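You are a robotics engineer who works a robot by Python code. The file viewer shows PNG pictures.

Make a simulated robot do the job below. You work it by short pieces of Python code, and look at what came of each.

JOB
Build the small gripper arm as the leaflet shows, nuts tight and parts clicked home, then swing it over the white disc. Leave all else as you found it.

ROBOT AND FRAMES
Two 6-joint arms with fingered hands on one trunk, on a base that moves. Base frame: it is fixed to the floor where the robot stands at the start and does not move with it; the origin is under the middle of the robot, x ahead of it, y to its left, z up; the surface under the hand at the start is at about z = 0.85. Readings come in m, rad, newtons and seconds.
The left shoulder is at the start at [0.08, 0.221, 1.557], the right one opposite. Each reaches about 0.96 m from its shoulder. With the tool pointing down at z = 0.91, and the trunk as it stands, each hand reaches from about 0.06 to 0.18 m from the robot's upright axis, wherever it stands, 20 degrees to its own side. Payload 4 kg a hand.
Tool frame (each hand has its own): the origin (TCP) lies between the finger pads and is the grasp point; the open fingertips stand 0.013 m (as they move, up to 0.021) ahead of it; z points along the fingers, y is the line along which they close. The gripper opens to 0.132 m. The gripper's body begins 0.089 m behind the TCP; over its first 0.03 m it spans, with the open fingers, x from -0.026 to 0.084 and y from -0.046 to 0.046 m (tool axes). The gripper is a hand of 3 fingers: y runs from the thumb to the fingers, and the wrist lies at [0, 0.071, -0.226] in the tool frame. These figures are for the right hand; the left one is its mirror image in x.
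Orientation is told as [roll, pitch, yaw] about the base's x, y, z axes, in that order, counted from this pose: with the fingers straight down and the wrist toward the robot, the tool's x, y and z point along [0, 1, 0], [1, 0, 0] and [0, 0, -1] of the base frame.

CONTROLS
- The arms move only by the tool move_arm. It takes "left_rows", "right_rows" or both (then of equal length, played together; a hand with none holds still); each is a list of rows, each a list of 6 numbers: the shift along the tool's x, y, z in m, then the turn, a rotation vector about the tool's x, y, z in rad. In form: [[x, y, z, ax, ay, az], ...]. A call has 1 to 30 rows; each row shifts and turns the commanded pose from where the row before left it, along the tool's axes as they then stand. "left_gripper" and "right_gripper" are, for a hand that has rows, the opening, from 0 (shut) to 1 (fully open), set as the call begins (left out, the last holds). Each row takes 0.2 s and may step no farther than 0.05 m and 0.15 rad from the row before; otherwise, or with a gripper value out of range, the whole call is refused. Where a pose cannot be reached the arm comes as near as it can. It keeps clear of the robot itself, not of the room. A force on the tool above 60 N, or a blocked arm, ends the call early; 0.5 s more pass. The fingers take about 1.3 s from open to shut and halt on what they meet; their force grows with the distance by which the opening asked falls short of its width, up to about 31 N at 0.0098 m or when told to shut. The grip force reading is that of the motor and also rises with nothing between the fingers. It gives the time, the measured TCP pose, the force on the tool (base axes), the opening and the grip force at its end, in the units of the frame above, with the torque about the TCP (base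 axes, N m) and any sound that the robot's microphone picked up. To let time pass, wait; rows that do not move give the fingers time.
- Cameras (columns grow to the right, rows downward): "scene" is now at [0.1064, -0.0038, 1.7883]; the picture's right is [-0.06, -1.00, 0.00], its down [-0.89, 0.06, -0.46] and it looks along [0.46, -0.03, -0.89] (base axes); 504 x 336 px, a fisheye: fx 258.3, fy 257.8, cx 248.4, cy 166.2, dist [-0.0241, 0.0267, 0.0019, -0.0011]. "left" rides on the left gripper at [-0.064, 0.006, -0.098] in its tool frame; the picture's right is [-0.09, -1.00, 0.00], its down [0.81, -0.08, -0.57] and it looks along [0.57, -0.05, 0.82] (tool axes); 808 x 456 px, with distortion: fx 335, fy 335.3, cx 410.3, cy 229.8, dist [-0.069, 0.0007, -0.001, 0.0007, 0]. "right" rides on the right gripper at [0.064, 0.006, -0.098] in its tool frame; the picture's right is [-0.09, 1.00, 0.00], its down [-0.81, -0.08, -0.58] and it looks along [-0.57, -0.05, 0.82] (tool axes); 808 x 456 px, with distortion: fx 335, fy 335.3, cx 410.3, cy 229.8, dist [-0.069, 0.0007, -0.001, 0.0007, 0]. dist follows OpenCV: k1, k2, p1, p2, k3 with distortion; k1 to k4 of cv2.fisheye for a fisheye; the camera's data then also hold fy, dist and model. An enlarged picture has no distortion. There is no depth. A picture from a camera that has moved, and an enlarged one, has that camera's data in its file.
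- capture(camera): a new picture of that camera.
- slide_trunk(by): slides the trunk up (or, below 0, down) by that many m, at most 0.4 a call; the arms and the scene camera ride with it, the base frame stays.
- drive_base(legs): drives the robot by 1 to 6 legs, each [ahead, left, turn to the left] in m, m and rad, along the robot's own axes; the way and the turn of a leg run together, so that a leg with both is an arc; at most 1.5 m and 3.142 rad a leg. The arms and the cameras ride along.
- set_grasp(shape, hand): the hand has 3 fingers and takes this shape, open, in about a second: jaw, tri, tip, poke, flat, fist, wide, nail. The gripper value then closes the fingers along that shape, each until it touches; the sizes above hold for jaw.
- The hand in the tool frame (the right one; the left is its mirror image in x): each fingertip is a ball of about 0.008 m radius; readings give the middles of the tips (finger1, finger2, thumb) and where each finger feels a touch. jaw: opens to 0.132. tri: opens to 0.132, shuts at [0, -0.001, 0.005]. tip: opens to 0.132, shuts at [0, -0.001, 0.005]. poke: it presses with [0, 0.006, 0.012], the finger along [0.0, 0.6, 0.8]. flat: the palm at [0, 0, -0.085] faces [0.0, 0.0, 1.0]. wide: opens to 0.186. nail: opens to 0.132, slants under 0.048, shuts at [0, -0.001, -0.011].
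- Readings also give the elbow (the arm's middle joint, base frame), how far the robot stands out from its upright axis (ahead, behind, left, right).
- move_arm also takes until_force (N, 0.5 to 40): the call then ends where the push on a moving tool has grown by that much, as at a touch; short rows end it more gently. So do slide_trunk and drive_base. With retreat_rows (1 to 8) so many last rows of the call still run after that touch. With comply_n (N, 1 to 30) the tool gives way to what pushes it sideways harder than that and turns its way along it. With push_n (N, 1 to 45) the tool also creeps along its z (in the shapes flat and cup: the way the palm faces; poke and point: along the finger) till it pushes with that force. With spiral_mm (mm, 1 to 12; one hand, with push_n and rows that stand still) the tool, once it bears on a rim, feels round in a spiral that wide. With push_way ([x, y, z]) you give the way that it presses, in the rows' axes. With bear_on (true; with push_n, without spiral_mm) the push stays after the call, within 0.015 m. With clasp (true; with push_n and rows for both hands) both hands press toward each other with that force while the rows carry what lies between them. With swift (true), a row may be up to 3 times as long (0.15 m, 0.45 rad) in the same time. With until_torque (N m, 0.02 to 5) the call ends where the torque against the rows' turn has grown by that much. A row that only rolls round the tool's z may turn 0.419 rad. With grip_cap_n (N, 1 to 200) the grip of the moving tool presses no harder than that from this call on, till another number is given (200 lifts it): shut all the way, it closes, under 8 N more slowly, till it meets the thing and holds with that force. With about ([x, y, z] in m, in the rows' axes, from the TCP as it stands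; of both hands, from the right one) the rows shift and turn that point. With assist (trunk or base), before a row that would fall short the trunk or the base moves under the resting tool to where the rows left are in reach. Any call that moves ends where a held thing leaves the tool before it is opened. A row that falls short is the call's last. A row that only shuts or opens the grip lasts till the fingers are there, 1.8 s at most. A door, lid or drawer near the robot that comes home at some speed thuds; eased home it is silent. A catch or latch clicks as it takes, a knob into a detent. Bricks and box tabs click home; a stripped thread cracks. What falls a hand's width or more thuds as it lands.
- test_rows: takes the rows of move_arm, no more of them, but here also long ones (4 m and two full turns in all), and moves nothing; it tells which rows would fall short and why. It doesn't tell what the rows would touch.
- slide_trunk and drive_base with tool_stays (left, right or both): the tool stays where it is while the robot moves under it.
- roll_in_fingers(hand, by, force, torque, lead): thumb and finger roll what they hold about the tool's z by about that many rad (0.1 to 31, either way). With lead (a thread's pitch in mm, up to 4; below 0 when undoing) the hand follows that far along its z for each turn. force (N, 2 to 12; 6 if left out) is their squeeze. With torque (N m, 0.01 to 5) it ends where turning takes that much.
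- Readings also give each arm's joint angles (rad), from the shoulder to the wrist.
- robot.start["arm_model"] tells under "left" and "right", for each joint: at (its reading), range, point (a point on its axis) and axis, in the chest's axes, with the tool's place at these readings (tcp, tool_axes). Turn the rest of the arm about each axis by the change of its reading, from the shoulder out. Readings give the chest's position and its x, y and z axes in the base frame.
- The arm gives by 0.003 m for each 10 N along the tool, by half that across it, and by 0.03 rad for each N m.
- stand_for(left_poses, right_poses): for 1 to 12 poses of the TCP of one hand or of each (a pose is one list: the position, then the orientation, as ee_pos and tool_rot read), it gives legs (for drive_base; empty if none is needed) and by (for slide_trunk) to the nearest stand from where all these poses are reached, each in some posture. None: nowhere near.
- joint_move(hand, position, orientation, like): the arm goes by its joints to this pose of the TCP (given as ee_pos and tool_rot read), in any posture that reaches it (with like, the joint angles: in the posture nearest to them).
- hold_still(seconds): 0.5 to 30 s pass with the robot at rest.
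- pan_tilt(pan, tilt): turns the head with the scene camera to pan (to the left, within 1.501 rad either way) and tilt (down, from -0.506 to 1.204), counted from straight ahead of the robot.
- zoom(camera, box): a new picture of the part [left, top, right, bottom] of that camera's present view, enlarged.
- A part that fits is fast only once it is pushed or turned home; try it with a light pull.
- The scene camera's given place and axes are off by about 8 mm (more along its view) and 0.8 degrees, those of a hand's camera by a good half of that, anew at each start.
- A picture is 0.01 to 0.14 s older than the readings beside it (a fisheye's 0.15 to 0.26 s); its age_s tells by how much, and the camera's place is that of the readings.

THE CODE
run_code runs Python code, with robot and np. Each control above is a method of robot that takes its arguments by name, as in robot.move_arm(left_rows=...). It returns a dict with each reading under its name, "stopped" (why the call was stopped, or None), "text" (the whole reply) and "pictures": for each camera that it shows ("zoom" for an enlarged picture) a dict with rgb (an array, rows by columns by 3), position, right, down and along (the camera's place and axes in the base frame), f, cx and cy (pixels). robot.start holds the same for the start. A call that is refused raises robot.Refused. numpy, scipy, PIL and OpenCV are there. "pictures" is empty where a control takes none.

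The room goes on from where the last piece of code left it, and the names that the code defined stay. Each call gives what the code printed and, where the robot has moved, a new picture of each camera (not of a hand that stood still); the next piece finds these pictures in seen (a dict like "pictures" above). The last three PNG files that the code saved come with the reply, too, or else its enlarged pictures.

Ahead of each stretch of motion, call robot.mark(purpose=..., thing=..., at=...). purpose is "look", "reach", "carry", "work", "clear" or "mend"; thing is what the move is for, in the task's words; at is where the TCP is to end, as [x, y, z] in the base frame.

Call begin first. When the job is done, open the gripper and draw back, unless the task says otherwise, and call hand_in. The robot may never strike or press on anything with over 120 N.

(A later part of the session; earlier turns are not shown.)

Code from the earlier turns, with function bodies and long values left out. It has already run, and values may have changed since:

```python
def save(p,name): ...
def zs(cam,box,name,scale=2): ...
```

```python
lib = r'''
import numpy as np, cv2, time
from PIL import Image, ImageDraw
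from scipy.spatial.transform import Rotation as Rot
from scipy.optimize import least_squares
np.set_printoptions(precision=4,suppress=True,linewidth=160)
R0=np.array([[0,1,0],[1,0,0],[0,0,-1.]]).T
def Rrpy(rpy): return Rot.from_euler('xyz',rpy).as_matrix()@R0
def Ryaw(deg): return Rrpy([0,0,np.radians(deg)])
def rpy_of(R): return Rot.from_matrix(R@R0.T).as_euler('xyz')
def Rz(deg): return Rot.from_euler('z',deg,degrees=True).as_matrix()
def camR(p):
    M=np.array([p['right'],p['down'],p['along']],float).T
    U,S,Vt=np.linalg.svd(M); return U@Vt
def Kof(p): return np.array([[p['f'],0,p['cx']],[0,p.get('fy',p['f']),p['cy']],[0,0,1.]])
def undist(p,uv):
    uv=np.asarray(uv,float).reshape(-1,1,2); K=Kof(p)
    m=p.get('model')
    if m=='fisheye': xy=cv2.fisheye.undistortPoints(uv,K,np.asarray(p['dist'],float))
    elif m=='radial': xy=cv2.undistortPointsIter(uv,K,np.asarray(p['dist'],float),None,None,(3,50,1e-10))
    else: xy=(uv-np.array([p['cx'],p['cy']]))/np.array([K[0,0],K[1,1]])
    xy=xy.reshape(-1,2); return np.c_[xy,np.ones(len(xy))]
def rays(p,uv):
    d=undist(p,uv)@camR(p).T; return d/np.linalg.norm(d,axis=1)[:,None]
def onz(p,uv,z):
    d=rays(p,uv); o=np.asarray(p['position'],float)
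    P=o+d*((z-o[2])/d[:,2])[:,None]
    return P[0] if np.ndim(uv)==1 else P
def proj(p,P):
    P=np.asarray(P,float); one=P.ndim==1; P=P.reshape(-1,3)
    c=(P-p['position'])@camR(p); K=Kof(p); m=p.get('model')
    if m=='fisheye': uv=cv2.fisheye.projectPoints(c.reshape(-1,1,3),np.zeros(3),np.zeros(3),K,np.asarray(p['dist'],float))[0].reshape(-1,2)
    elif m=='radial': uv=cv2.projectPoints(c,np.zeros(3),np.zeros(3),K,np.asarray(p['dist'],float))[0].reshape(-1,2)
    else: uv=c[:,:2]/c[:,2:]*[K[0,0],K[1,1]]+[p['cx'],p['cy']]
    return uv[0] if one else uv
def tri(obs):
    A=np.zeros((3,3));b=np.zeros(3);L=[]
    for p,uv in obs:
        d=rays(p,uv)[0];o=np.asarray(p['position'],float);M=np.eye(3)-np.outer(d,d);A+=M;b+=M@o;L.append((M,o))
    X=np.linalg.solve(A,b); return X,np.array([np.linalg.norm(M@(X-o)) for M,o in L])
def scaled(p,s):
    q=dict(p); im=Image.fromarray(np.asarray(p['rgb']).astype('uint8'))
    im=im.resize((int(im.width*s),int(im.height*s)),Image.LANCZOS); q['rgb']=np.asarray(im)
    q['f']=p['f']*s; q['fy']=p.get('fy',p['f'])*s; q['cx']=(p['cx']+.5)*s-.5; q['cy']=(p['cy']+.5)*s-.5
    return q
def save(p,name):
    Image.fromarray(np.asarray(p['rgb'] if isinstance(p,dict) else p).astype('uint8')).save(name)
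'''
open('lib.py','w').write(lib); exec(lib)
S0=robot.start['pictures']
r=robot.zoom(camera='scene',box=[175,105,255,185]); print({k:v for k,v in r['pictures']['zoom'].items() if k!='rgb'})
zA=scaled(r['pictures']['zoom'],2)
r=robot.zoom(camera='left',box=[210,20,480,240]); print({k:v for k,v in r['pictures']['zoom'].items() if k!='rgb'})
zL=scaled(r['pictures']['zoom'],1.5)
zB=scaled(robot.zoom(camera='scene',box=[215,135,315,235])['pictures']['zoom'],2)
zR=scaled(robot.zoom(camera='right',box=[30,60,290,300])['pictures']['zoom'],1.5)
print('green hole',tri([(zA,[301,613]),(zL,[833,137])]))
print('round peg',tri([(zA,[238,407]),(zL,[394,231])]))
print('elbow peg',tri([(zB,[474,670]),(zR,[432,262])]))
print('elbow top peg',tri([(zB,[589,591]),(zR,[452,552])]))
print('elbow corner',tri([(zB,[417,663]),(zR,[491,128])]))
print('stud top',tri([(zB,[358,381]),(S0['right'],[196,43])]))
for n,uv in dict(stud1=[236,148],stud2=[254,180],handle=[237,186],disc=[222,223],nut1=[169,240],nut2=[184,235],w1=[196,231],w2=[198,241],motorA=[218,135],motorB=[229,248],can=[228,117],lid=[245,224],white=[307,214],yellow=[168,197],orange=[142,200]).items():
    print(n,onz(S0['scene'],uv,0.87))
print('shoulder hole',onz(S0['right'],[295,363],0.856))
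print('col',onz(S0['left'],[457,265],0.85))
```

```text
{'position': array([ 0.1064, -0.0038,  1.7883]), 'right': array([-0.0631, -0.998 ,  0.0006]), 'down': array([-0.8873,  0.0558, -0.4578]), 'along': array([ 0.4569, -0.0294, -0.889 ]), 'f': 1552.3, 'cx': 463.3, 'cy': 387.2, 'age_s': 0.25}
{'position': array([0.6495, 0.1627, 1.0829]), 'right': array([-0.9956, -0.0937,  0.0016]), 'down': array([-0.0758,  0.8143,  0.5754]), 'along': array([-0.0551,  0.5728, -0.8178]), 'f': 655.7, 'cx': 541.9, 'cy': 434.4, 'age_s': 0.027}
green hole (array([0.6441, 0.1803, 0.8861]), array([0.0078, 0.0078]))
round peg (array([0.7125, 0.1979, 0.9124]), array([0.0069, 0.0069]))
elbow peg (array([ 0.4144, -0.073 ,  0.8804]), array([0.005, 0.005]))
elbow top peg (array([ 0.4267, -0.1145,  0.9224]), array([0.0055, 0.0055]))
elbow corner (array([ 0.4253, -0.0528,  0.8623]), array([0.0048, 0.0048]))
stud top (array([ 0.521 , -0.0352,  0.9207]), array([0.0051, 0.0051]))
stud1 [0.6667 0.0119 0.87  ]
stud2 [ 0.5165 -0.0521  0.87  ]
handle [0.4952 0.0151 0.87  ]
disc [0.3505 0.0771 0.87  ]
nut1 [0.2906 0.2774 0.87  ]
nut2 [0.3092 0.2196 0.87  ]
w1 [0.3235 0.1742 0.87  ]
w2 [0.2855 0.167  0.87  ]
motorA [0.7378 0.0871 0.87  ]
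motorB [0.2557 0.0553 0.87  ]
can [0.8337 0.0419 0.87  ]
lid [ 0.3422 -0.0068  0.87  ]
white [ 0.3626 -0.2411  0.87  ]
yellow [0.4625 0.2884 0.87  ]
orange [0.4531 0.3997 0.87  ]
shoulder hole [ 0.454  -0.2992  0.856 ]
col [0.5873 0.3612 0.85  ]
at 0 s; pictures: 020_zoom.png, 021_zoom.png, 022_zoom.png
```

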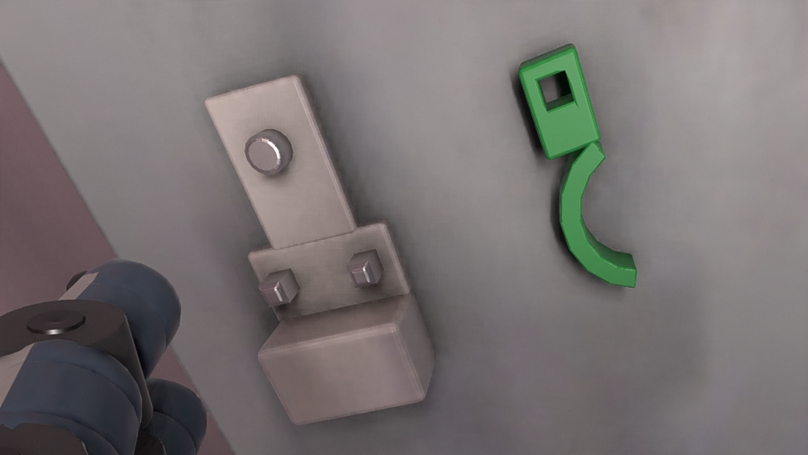

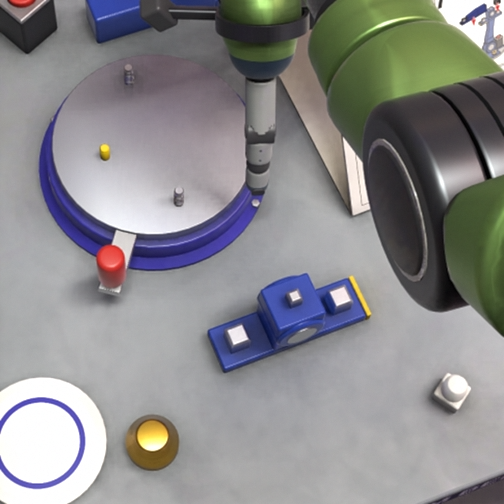

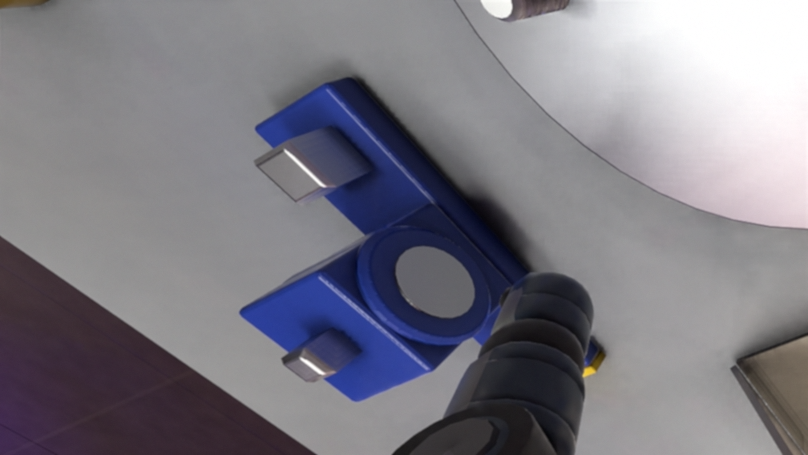

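```python
lib2=r'''
AM=robot.start['arm_model']
IDX=[0,1,3,4,5,6]
def _rod(a,t):
    a=a/np.linalg.norm(a); K=np.array([[0,-a[2],a[1]],[a[2],0,-a[0]],[-a[1],a[0],0]])
    return np.eye(3)+np.sin(t)*K+(1-np.cos(t))*K@K
def orth(M):
    U,S,Vt=np.linalg.svd(M); return U@Vt
CH={'p':np.array(robot.start['chest position']),'R':orth(np.array(robot.start['chest axes']).T)}
def fk(h,q,full=False):
    m=AM[h]; R=np.eye(3); t=np.zeros(3); ax=[];pt=[]
    for i in IDX:
        a=np.array(m['axis'][i]);p=np.array(m['point'][i])
        ax.append(CH['R']@R@a/np.linalg.norm(a)); pt.append(CH['p']+CH['R']@(R@p+t))
        Ri=_rod(a,q[i]-m['at'][i]); t=t+R@(p-Ri@p); R=R@Ri
    P=CH['p']+CH['R']@(R@np.array(m['tcp'])+t); Rt=CH['R']@R@orth(np.array(m['tool_axes']).T)
    return (P,Rt,np.array(ax),np.array(pt)) if full else (P,Rt)
def ik(h,P,R,q0,it=60):
    q=np.array(q0,float); rg=np.array(AM[h]['range'])
    for k in range(it):
        p,r,ax,pt=fk(h,q,True)
        e=np.r_[P-p,0.3*Rot.from_matrix(R@r.T).as_rotvec()]
        if np.linalg.norm(e)<2e-5: break
        J=np.r_[np.cross(ax,p-pt).T,0.3*ax.T]
        dq=np.linalg.solve(J.T@J+1e-5*np.eye(6),J.T@e); n=np.abs(dq).max()
        if n>0.4: dq*=0.4/n
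        q[IDX]+=dq
    ok=np.linalg.norm(e)<1e-3
    marg=np.minimum(q-rg[:,0],rg[:,1]-q)[IDX].min()
    return q,ok,marg
def yawscan(h,P,seed=None,step=10):
    out={}
    q00=np.array(AM[h]['at']) if seed is None else seed
    q,ok,m=ik(h,np.array(P),Ryaw(0),q00); out[0]=(q,ok,m)
    for sg in (1,-1):
        qq=q
        for y in range(step,261,step):
            qq,ok,m=ik(h,np.array(P),Ryaw(sg*y),qq); out[sg*y]=(qq,ok,m)
    return out
def ranges(ys):
    ys=sorted(ys); out=[]
    for y in ys:
        if out and y-out[-1][1]<=10: out[-1][1]=y
        else: out.append([y,y])
    return out
'''
open('lib2.py','w').write(lib2); exec(lib2)
for h in ['left','right']:
    print(fk(h,robot.start[h+'_joint angles']),robot.start[h+'_ee_pos'])
for h in ['left','right']:
  for P in [(0.45,-0.33,0.89),(0.58,-0.03,0.92),(0.58,-0.03,1.05),(0.58,-0.03,1.2),(0.45,0.2,1.2),(0.3,0.2,0.87),(0.26,0.05,0.88),(0.43,-0.11,0.89),(0.74,0.09,0.89),(0.82,0.04,0.88),(0.58,0.38,0.98),(0.45,0.4,0.88),(0.7,0.25,0.87),(0.72,-0.03,0.88)]:
    o=yawscan(h,P)
    print(h,P,ranges([y for y,v in o.items() if v[1] and v[2]>0.0]), 'q@0',o[0][0])
```

```text
(array([0.6405, 0.2256, 0.987 ]), array([[-0.0008,  1.    ,  0.0021],
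       [ 1.    ,  0.0008, -0.0016],
       [-0.0016,  0.0021, -1.    ]])) [0.6443, 0.2254, 0.9853]
(array([ 0.5812, -0.0914,  0.9451]), array([[-0.0001,  1.    ,  0.0033],
       [ 1.    ,  0.0001, -0.0004],
       [-0.0004,  0.0033, -1.    ]])) [0.5838, -0.0922, 0.9423]
left (0.45, -0.33, 0.89) [] q@0 [-0.8973  0.9284  0.      0.1723  0.4627 -1.5692  0.7717]
left (0.58, -0.03, 0.92) [[40, 40]] q@0 [-0.4156  0.8012  0.      0.3897  0.2609 -1.8362  0.3938]
left (0.58, -0.03, 1.05) [[-190, -100], [40, 140]] q@0 [-0.4156  0.7383  0.      0.8565  0.3324 -2.2222  0.5323]
left (0.58, -0.03, 1.2) [[-190, -130], [70, 140]] q@0 [-0.4156  0.7981  0.      1.1875  0.5098 -2.581   0.7682]
left (0.45, 0.2, 1.2) [[-170, -130], [120, 160]] q@0 [-0.0491  0.3549  0.      1.9717  0.2626 -3.02    0.2983]
left (0.3, 0.2, 0.87) [[-180, -50], [40, 170]] q@0 [-0.0743 -0.2123  0.      1.6382  0.056  -2.1219  0.0862]
left (0.26, 0.05, 0.88) [[-220, -100], [10, 130]] q@0 [-0.6012 -0.1864  0.      1.645   0.4171 -2.0276  0.6767]
left (0.43, -0.11, 0.89) [[-210, 130]] q@0 [-0.6681  0.5176  0.      0.7623  0.4255 -1.8377  0.6627]
left (0.74, 0.09, 0.89) [] q@0 [-0.1783  0.848   0.      0.3897  0.0978 -1.9223  0.1654]
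left (0.82, 0.04, 0.88) [] q@0 [-0.2195  0.8867  0.      0.3897  0.1094 -1.9543  0.2   ]
left (0.58, 0.38, 0.98) [[-150, -40], [70, 190]] q@0 [ 0.2709  0.6456  0.      0.8164 -0.2047 -2.1324 -0.3198]
left (0.45, 0.4, 0.88) [[-140, -10], [60, 200]] q@0 [ 0.385   0.3002  0.      1.0725 -0.2712 -2.0189 -0.421 ]
left (0.7, 0.25, 0.87) [[-160, -160], [170, 170]] q@0 [ 0.0411  0.7957  0.      0.3897 -0.0234 -1.8798 -0.0378]
left (0.72, -0.03, 0.88) [] q@0 [-0.3403  0.845   0.      0.3897  0.1812 -1.8947  0.3131]
right (0.45, -0.33, 0.89) [[-190, -60], [30, 150]] q@0 [ 0.2446  0.2234  0.      1.2103 -0.1824 -2.1098 -0.2832]
right (0.58, -0.03, 0.92) [[-150, -20], [60, 190]] q@0 [-0.3219  0.8954  0.      0.1573  0.2048 -1.722   0.2807]
right (0.58, -0.03, 1.05) [[-150, -50], [100, 190]] q@0 [-0.3218  0.6495  0.      1.0146  0.2805 -2.3167  0.4432]
right (0.58, -0.03, 1.2) [[-140, -80], [130, 190]] q@0 [-0.3218  0.7332  0.      1.3092  0.4652 -2.6711  0.6708]
right (0.45, 0.2, 1.2) [[-120, -50], [150, 210]] q@0 [-0.7621  0.7543  0.      1.2699  0.7412 -2.4243  1.2352]
right (0.3, 0.2, 0.87) [[-110, 230]] q@0 [-0.9663  0.4465  0.      0.8166  0.5616 -1.6873  0.9101]
right (0.26, 0.05, 0.88) [[-110, 10], [110, 230]] q@0 [-0.8237 -0.0144  0.      1.4727  0.5272 -1.9264  0.8911]
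right (0.43, -0.11, 0.89) [[-150, -30], [70, 190]] q@0 [-0.2563  0.1655  0.      1.2871  0.193  -2.1262  0.3009]
right (0.74, 0.09, 0.89) [] q@0 [-0.4014  1.1194  0.     -0.1167  0.1938 -1.6513  0.3127]
right (0.82, 0.04, 0.88) [] q@0 [-0.3103  1.1391  0.     -0.1167  0.1402 -1.6848  0.2391]
right (0.58, 0.38, 0.98) [] q@0 [-0.8106  1.2264  0.     -0.1167  0.3815 -1.6272  0.6725]
right (0.45, 0.4, 0.88) [] q@0 [-0.9533  0.9484  0.      0.1784  0.4602 -1.5583  0.8294]
right (0.7, 0.25, 0.87) [] q@0 [-0.5964  1.1226  0.     -0.1167  0.2719 -1.6052  0.4642]
right (0.72, -0.03, 0.88) [] q@0 [-0.2616  1.0762  0.     -0.1167  0.1346 -1.6335  0.202 ]
at 0 s; pictures: none, as the robot has not moved
```

```python
lib3=r'''
import pickle,os
V={}
def tiles(cam,box,n,m):
    l,t,r,b=box; out=[]
    w=(r-l)/n; h=(b-t)/m
    W,H=(504,336) if cam=='scene' else (808,456)
    for j in range(m):
        for i in range(n):
            bx=[max(0,int(l+i*w-2)),max(0,int(t+j*h-2)),min(W,int(l+(i+1)*w+3)),min(H,int(t+(j+1)*h+3))]
            out.append(robot.zoom(camera=cam,box=bx)['pictures']['zoom'])
    return out
def mosaic(T,F=None):
    F=F or max(t['f'] for t in T)
    x0=min((-.5-t['cx'])/t['f'] for t in T);x1=max((t['rgb'].shape[1]-.5-t['cx'])/t['f'] for t in T)
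    y0=min((-.5-t['cy'])/t['f'] for t in T);y1=max((t['rgb'].shape[0]-.5-t['cy'])/t['f'] for t in T)
    W=int((x1-x0)*F);H=int((y1-y0)*F);cx=-x0*F-.5;cy=-y0*F-.5
    img=np.zeros((H,W,3),np.uint8);best=np.zeros((H,W),np.float32)
    for t in T:
        s=F/t['f'];h,w=t['rgb'].shape[:2]
        M=np.array([[s,0,cx-s*t['cx']],[0,s,cy-s*t['cy']]])
        yy,xx=np.mgrid[:h,:w];wt=(np.minimum(np.minimum(xx,w-1-xx),np.minimum(yy,h-1-yy))+.01).astype(np.float32)
        a=cv2.warpAffine(np.asarray(t['rgb'],np.uint8),M,(W,H),flags=cv2.INTER_CUBIC); b=cv2.warpAffine(wt,M,(W,H))
        k=b>best; img[k]=a[k]; best[k]=b[k]
    p={k:T[0][k] for k in ['position','right','down','along']}; p.update(f=F,cx=cx,cy=cy,rgb=img); return p
def snap(name,cam,box=None,n=None,m=None,rd=None):
    if box is None: box=[0,0,808,456] if cam!='scene' else [125,85,375,290]
    if n is None: n,m=((4,4) if cam!='scene' else (4,3))
    p=mosaic(tiles(cam,box,n,m)); p['cam']=cam; p['name']=name
    rd=rd or LAST
    p['rd']={k:v for k,v in rd.items() if k not in('pictures','arm_model','text')}
    V[name]=p
    return p
# camera corrections: rotation vector and shift in the camera's own axes
CAL={c:np.zeros(6) for c in ['scene','left','right']}
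DP={}
def cc(p,cal=None,dp=None):
    if isinstance(p,str): p=V[p]
    if p.get('corrected'): return p
    x=CAL[p['cam']] if cal is None else cal
    R=camR(p); q=dict(p); pos=np.asarray(p['position'],float)+R@x[3:6]; R=R@Rot.from_rotvec(x[:3]).as_matrix()
    d=DP.get(p.get('name')) if dp is None else dp
    if d is not None:
        pos=pos+d[3:6]; R=Rot.from_rotvec(d[:3]).as_matrix()@R
    q.update(position=pos,right=R[:,0],down=R[:,1],along=R[:,2],corrected=True); return q
def _font(sz):
    from PIL import ImageFont
    try: return ImageFont.load_default(sz)
    except Exception: return ImageFont.load_default()
def look(name,P,size,N=900,up=None,gain=1.0):
    """virtual pinhole view aimed at P, covering `size` m there"""
    p=cc(name); o=p['position']; a=np.asarray(P,float)-o; D=np.linalg.norm(a); a/=D
    dn=p['down'] if up is None else -np.asarray(up,float)
    r=np.cross(dn,a); r/=np.linalg.norm(r); d=np.cross(a,r)
    f=N*D/size; q=dict(position=o,right=r,down=d,along=a,f=f,cx=(N-1)/2,cy=(N-1)/2,corrected=True,src=p.get('name'))
    Hm=Kof(p)@camR(p).T@camR(q)@np.linalg.inv(Kof(q)); q['H']=Hm
    im=cv2.warpPerspective(p['rgb'],Hm,(N,N),flags=cv2.INTER_CUBIC|cv2.WARP_INVERSE_MAP)
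    if gain!=1: im=(255*(im/255.)**(1/gain)).astype(np.uint8)
    q['rgb']=im; return q
def back(q,uv):
    v=q['H']@np.r_[uv,1.]; return v[:2]/v[2]
def ortho(name,c,size,N=900,ang=0,grid=0.005,gain=1.0):
    """view rectified on the plane z=c[2]; picture up = +x turned by ang, left = +y"""
    p=cc(name); s=size/N; ex=Rz(ang)@[1,0,0]; ey=Rz(ang)@[0,1,0]; h=(N-1)/2; c=np.asarray(c,float)
    A=np.c_[-ey*s,-ex*s,c+ey*s*h+ex*s*h-p['position']]
    Hm=Kof(p)@camR(p).T@A
    im=cv2.warpPerspective(p['rgb'],Hm,(N,N),flags=cv2.INTER_CUBIC|cv2.WARP_INVERSE_MAP)
    if gain!=1: im=(255*(im/255.)**(1/gain)).astype(np.uint8)
    raw=im.copy()
    if grid:
        I=Image.fromarray(im);D=ImageDraw.Draw(I,'RGBA');n=int(size/2/grid)
        for k in range(-n,n+1):
            u=h-k*grid/s; col=(0,255,0,170) if k==0 else (0,255,255,70)
            D.line([(u,0),(u,N)],fill=col);D.line([(0,u),(N,u)],fill=col)
            if k%2==0:
                D.text((u+2,2),'%g'%round(k*grid*1000,1),fill=(255,255,0,255),font=_font(13));D.text((2,u+2),'%g'%round(k*grid*1000,1),fill=(255,255,0,255),font=_font(13))
        im=np.asarray(I)
    return dict(rgb=im,raw=raw,H=Hm,A=A,o=p['position'],src=p.get('name'))
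def oxy(q,uv): return q['A']@np.r_[uv,1.]+q['o']
def sheet(qs,name,cols=None):
    ims=[np.asarray(q['rgb'] if isinstance(q,dict) else q) for q in qs]; cols=cols or len(ims)
    while len(ims)%cols: ims.append(np.zeros_like(ims[0]))
    save(np.vstack([np.hstack(ims[i:i+cols]) for i in range(0,len(ims),cols)]),name)
def small(p,W=1400):
    return cv2.resize(p['rgb'],(W,int(p['rgb'].shape[0]*W/p['rgb'].shape[1])),interpolation=cv2.INTER_AREA)
'''
open('lib3.py','w').write(lib3); exec(lib3)
LAST=robot.start
t=time.time()
for n,c in [('s0','scene'),('l0','left'),('r0','right')]:
    p=snap(n,c); print(n,p['rgb'].shape,p['f'],time.time()-t)
save(small(V['s0']),'a.png'); save(small(V['r0']),'b.png'); save(small(V['l0']),'c.png')
print(robot.capture(camera='right').keys())
```

```text
s0 (1662, 2095, 3) 1716.5 18.66660451889038
l0 (2152, 3772, 3) 1240.4 49.0186243057251
r0 (2152, 3772, 3) 1240.4 75.61798238754272
dict_keys(['stopped', 'text', 'taken', 'pictures'])
at 0 s; pictures: a.png, b.png, c.png
```

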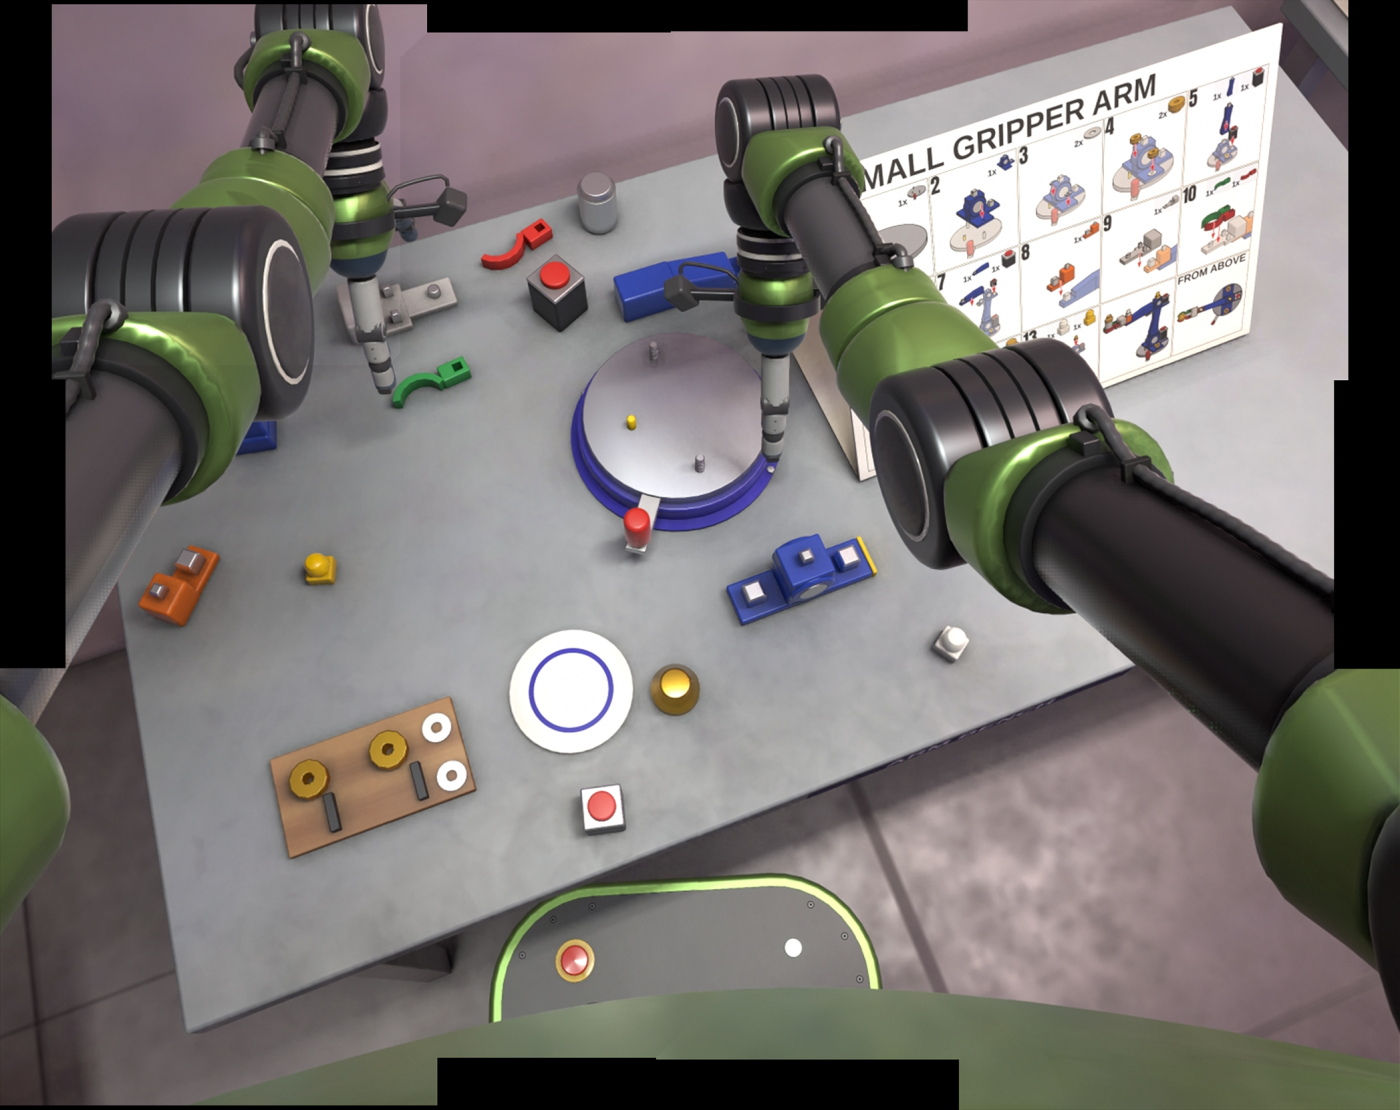

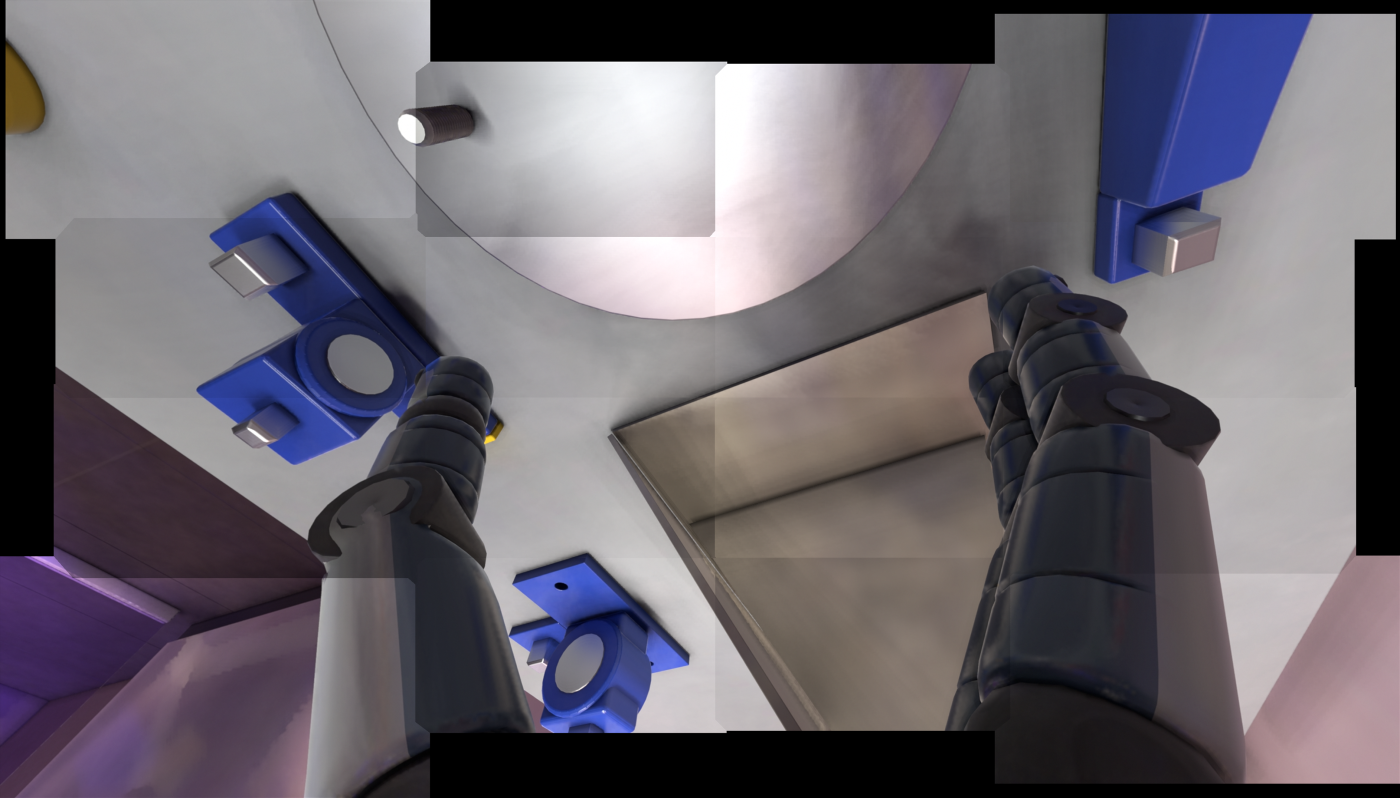

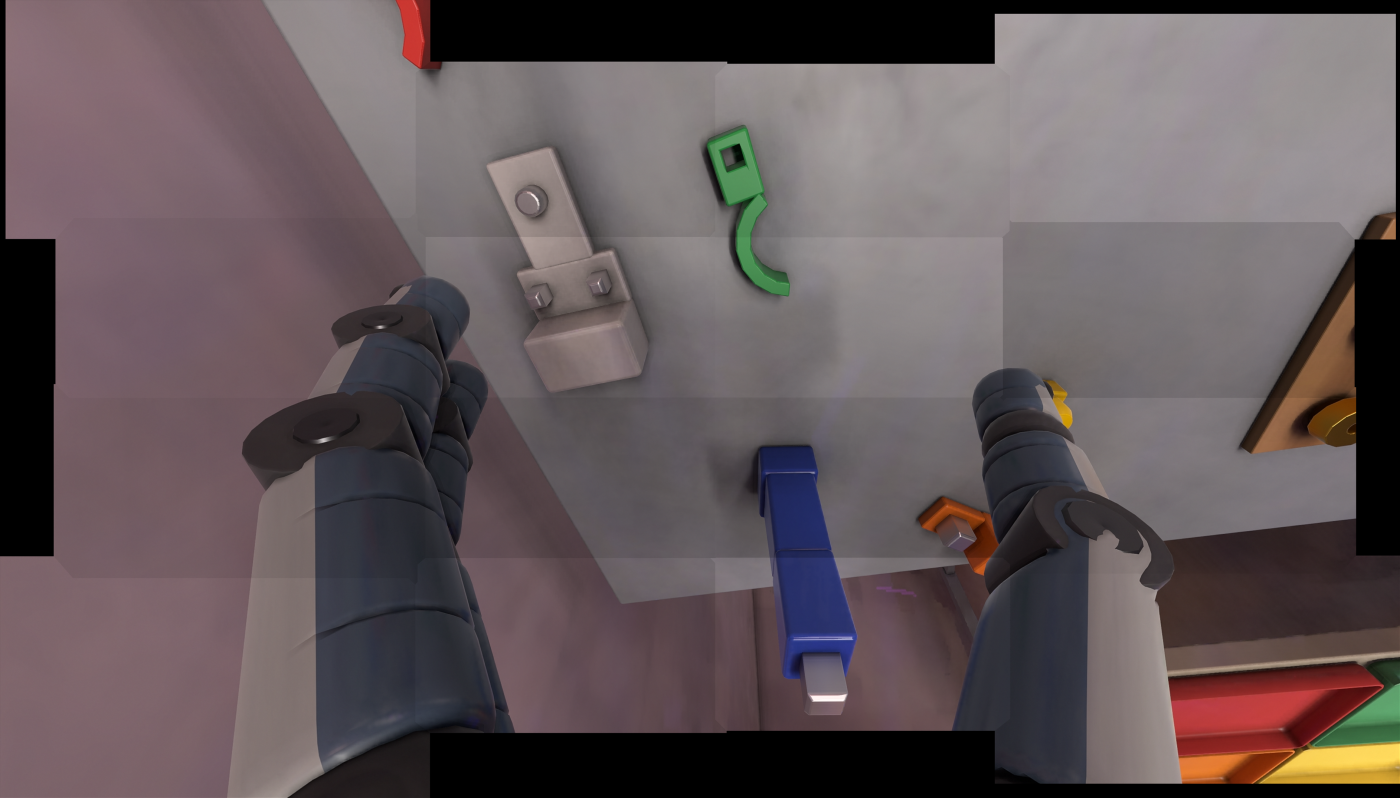

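```python
lib4=r'''
OBS=[]   # (view, point, uv in the mosaic, sigma in rad)
PTS={}; PRI={}  # PRI[point]=(axis,value,sigma) list
def sm(name,uv,W=1400):
    s=V[name]['rgb'].shape[1]/W; return (np.array(uv,float)+.5)*s-.5
def ob(view,pt,uv,sig=0.001):
    global OBS
    OBS=[o for o in OBS if not(o[0]==view and o[1]==pt)]; OBS.append((view,pt,np.array(uv,float),sig))
def obq(q,pt,uv,sig=0.0007): ob(q['src'],pt,back(q,uv),sig)
def bundle(sp=0.0004,sr=0.001,verbose=True,extra=None):
    cnt={}
    for o in OBS: cnt[o[1]]=cnt.get(o[1],0)+1
    names=[n for n in cnt if cnt[n]>1]; O=[o for o in OBS if o[1] in names]
    views=sorted({o[0] for o in O}); cams=['scene','left','right']
    X0=[tri([(cc(o[0]),o[2]) for o in O if o[1]==n])[0] for n in names]
    x0=np.r_[np.concatenate([CAL[c] for c in cams]),np.zeros(6*len(views)),np.ravel(X0)]
    nv=18+6*len(views); pi={n:i for i,n in enumerate(names)}
    byv={v:[o for o in O if o[0]==v] for v in views}
    dat={}
    for v in views:
        d=undist(V[v],np.array([o[2] for o in byv[v]])); d/=np.linalg.norm(d,axis=1)[:,None]
        dat[v]=(d,np.array([pi[o[1]] for o in byv[v]]),np.array([o[3] for o in byv[v]]),camR(V[v]),np.asarray(V[v]['position'],float))
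    def res(x,detail=False):
        r=[];X=x[nv:].reshape(-1,3);det=[]
        for k,v in enumerate(views):
            d,ix,sg,R,pos=dat[v];c=x[6*cams.index(V[v]['cam']):][:6];dp=x[18+6*k:][:6]
            o=pos+R@c[3:]+dp[3:];Rr=Rot.from_rotvec(dp[:3]).as_matrix()@R@Rot.from_rotvec(c[:3]).as_matrix()
            e=(X[ix]-o)@Rr;D=np.linalg.norm(e,axis=1);e=e/D[:,None]-d
            r.append((e/sg[:,None]).ravel()); r.append(dp/np.r_[[sr]*3,[sp]*3])
            if detail: det.append((v,{names[i]:round(float(np.linalg.norm(a)*b*1000),2) for i,a,b in zip(ix,e,D)}))
        r.append(x[:6]/np.r_[[.009]*3,.005,.005,.008]);r.append(x[6:12]/np.r_[[.005]*3,.003,.003,.005]);r.append(x[12:18]/np.r_[[.005]*3,.003,.003,.005])
        for n,L in PRI.items():
            if n in pi:
                for a,val,s in L: r.append([(X[pi[n]][a]-val)/s])
        if extra: r.append(extra({n:X[i] for n,i in pi.items()}))
        return det if detail else np.concatenate(r)
    s=least_squares(res,x0,x_scale=0.001,loss='soft_l1',f_scale=2.0); x=s.x
    for i,c in enumerate(cams): CAL[c]=x[6*i:6*i+6].copy()
    for k,v in enumerate(views): DP[v]=x[18+6*k:][:6].copy()
    for n,i in pi.items(): PTS[n]=x[nv:].reshape(-1,3)[i].copy()
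    if verbose:
        sd=np.sqrt(np.diag(np.linalg.inv(s.jac.T@s.jac)))
        for i,c in enumerate(cams): print(c,np.round(CAL[c]*1000,1),'+-',np.round(sd[6*i:6*i+6]*1000,1))
        for v,d in res(x,True): print(v,np.round(DP[v]*1000,1),d)
        for n,i in pi.items(): print(n,PTS[n],np.round(sd[nv+3*i:][:3]*1000,1))
    return s
'''
open('lib4.py','w').write(lib4); exec(lib4)
for n,a,b in [('ghole',(454,367),(734,155)),('rpeg',(433,290),(529,202)),('opeg',(187,558),(961,540)),('nut1',(308,779),(1354,429)),('colb',(276,447),(811,447))]:
    ob('s0',n,sm('s0',a),0.0015); ob('l0',n,sm('l0',b),0.004)
for n,a,b in [('epeg1',(753,591),(235,273)),('epeg0',(807,554),(249,438)),('stud2',(700,458),(411,128)),('leafc',(860,479),(610,437))]:
    ob('s0',n,sm('s0',a),0.0015); ob('r0',n,sm('r0',b),0.004)
PRI['colb']=[(2,0.85,0.01)];PRI['leafc']=[(2,0.85,0.01)]
bundle(extra=lambda X:[(X['colb'][2]-X['leafc'][2])/0.001])
zt=PTS['leafc'][2]
s=cc('s0');r0=cc('r0')
print('leaf bottom right',onz(s,sm('s0',(1249,334)),zt),'back corner',onz(r0,sm('r0',(985,291)),zt))
for z in [1.0,1.05,1.1,1.15]: print(z,onz(s,sm('s0',(1281,24)),z))
for n,uv in dict(near=(188,1031),near2=(1130,668),far=(1231,8),far2=(500,213)).items(): print(n,onz(s,sm('s0',uv),zt))
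for n,uv in dict(c1=(586,554),c2=(515,574),c3=(689,657),t=(511,627)).items(): print(n,onz(r0,sm('r0',uv),zt))
print('hole',onz(r0,sm('r0',(561,586)),zt+.007),onz(r0,sm('r0',(650,663)),zt+.007))
sheet([ortho('s0',[0.52,0.03,zt],0.9,1300,grid=0.05)],'a.png')
```

```text
scene [-5.8 -6.9 -3.6 -3.4  1.2 -2.5] +- [5.1 4.9 5.4 4.7 4.5 7.5]
left [ 1.1 -0.9 -2.3 -1.9 -2.   1.2] +- [4.9 4.9 4.6 2.9 2.7 3.7]
right [ 0.  -1.  -0.2 -1.5  0.3 -0.4] +- [4.9 4.9 4.9 2.8 2.5 3.5]
l0 [-0.  -0.1  0.1  0.  -0.  -0. ] {'ghole': 0.39, 'rpeg': 0.28, 'opeg': 0.7, 'nut1': 1.84, 'colb': 0.41}
r0 [ 0.  0. -0. -0. -0.  0.] {'epeg1': 0.05, 'epeg0': 0.13, 'stud2': 0.0, 'leafc': 0.22}
s0 [ 0.1  0.1  0.1 -0.   0.   0. ] {'ghole': 1.53, 'rpeg': 0.99, 'opeg': 0.82, 'nut1': 1.21, 'colb': 0.72, 'epeg1': 0.12, 'epeg0': 0.33, 'stud2': 0.01, 'leafc': 0.61}
ghole [0.6445 0.1883 0.869 ] [3.1 3.1 6.6]
rpeg [0.7303 0.2137 0.8703] [ 7.   4.3 13.6]
opeg [0.4654 0.4052 0.8789] [3.7 4.5 4.5]
nut1 [0.279  0.2895 0.8756] [4.3 3.8 4.8]
colb [0.5771 0.3507 0.856 ] [3.3 4.1 4.2]
epeg1 [ 0.4094 -0.0679  0.8784] [3.5 3.  4.2]
epeg0 [ 0.4232 -0.1101  0.9218] [3.4 3.1 3.8]
stud2 [ 0.5162 -0.0301  0.9157] [2.9 2.8 4.3]
leafc [ 0.516  -0.1735  0.8558] [3.1 3.7 4.2]
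leaf bottom right [ 0.6438 -0.5605  0.8558] back corner [ 0.6907 -0.1108  0.8558]
1.0 [ 0.8931 -0.5979  1.    ]
1.05 [ 0.8432 -0.5601  1.05  ]
1.1 [ 0.7933 -0.5222  1.1   ]
1.15 [ 0.7434 -0.4844  1.15  ]
near [0.11   0.3646 0.8558]
near2 [ 0.3329 -0.3739  0.8558]
far [ 1.0644 -0.6584  0.8558]
far2 [0.829  0.1525 0.8558]
c1 [ 0.478  -0.2674  0.8558]
c2 [ 0.4253 -0.2838  0.8558]
c3 [ 0.5251 -0.405   0.8558]
t [ 0.3988 -0.3479  0.8558]
hole [ 0.457  -0.2896  0.8628] [ 0.4958 -0.3972  0.8628]
at 0 s; pictures: a.png
```

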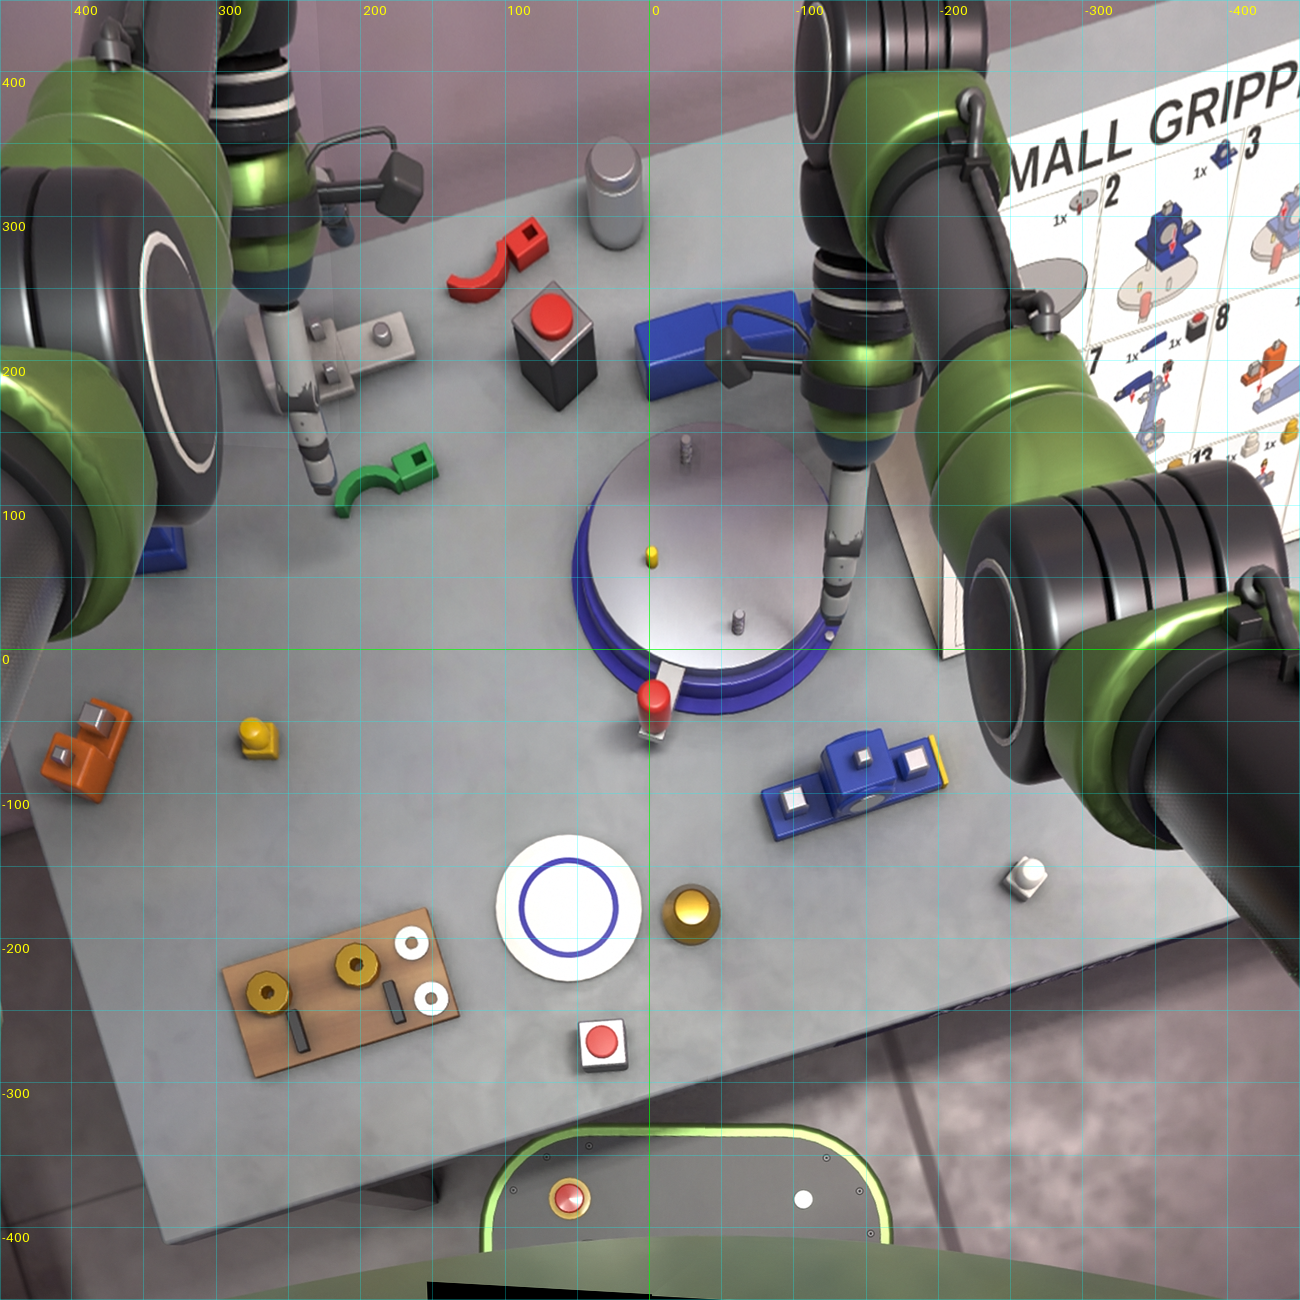

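```python
def onplane(p,uv,P0,n):
    d=rays(p,uv)[0];o=p['position'];n=np.asarray(n,float);return o+d*((np.asarray(P0)-o)@n/(d@n))
l0=cc('l0')
a=onz(l0,sm('l0',(762,447)),zt);b=onz(l0,sm('l0',(812,447)),zt);print(a,b)
n=np.cross(b-a,[0,0,1]);n/=np.linalg.norm(n)
for uv in [(762,474),(817,474),(777,550),(832,550),(787,639),(856,637)]: print(uv,onplane(l0,sm('l0',uv),a,n))
for uv in [(805,695),(846,695)]: print(uv,onplane(l0,sm('l0',uv),a+[0,0.011,0],n))
# motors and can heights from the scene view
def height(name,top,bot,z=None):
    p=cc(name);B=onz(p,sm(name,bot),zt if z is None else z);d=rays(p,sm(name,top))[0];o=p['position']
    t=((B-o)[:2]@d[:2])/(d[:2]@d[:2]);return B,o+t*d
print('motorA',height('s0',(556,302),(562,330)))
print('motorB',height('s0',(584,826),(585,834)))
sheet([look('s0',[0.722,0.09,0.89],0.1,600),look('s0',[0.25,0.062,0.88],0.1,600),look('s0',[0.815,0.052,0.88],0.1,600),look('s0',[0.338,0.0,0.87],0.1,600)],'a.png',2)
sheet([look('l0',[0.577,0.365,0.96],0.22,900,up=[0,0,1],gain=1.3),look('r0',[0.476,-0.343,0.89],0.15,900,up=[0,0,1],gain=1.3)],'b.png')
```

```text
[0.608  0.3541 0.8558] [0.576  0.3511 0.8558]
(762, 474) [0.6097 0.3543 0.8804]
(817, 474) [0.5768 0.3511 0.8804]
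(777, 550) [0.6059 0.3539 0.9345]
(832, 550) [0.5783 0.3513 0.9345]
(787, 639) [0.6059 0.3539 0.9793]
(856, 637) [0.5766 0.3511 0.9785]
(805, 695) [0.5986 0.3642 0.9964]
(846, 695) [0.582  0.3626 0.9964]
motorA (array([0.6869, 0.091 , 0.8558]), array([0.6868, 0.0915, 0.9047]))
motorB (array([0.2287, 0.0764, 0.8558]), array([0.2299, 0.0743, 0.8895]))
at 0 s; pictures: a.png, b.png
```

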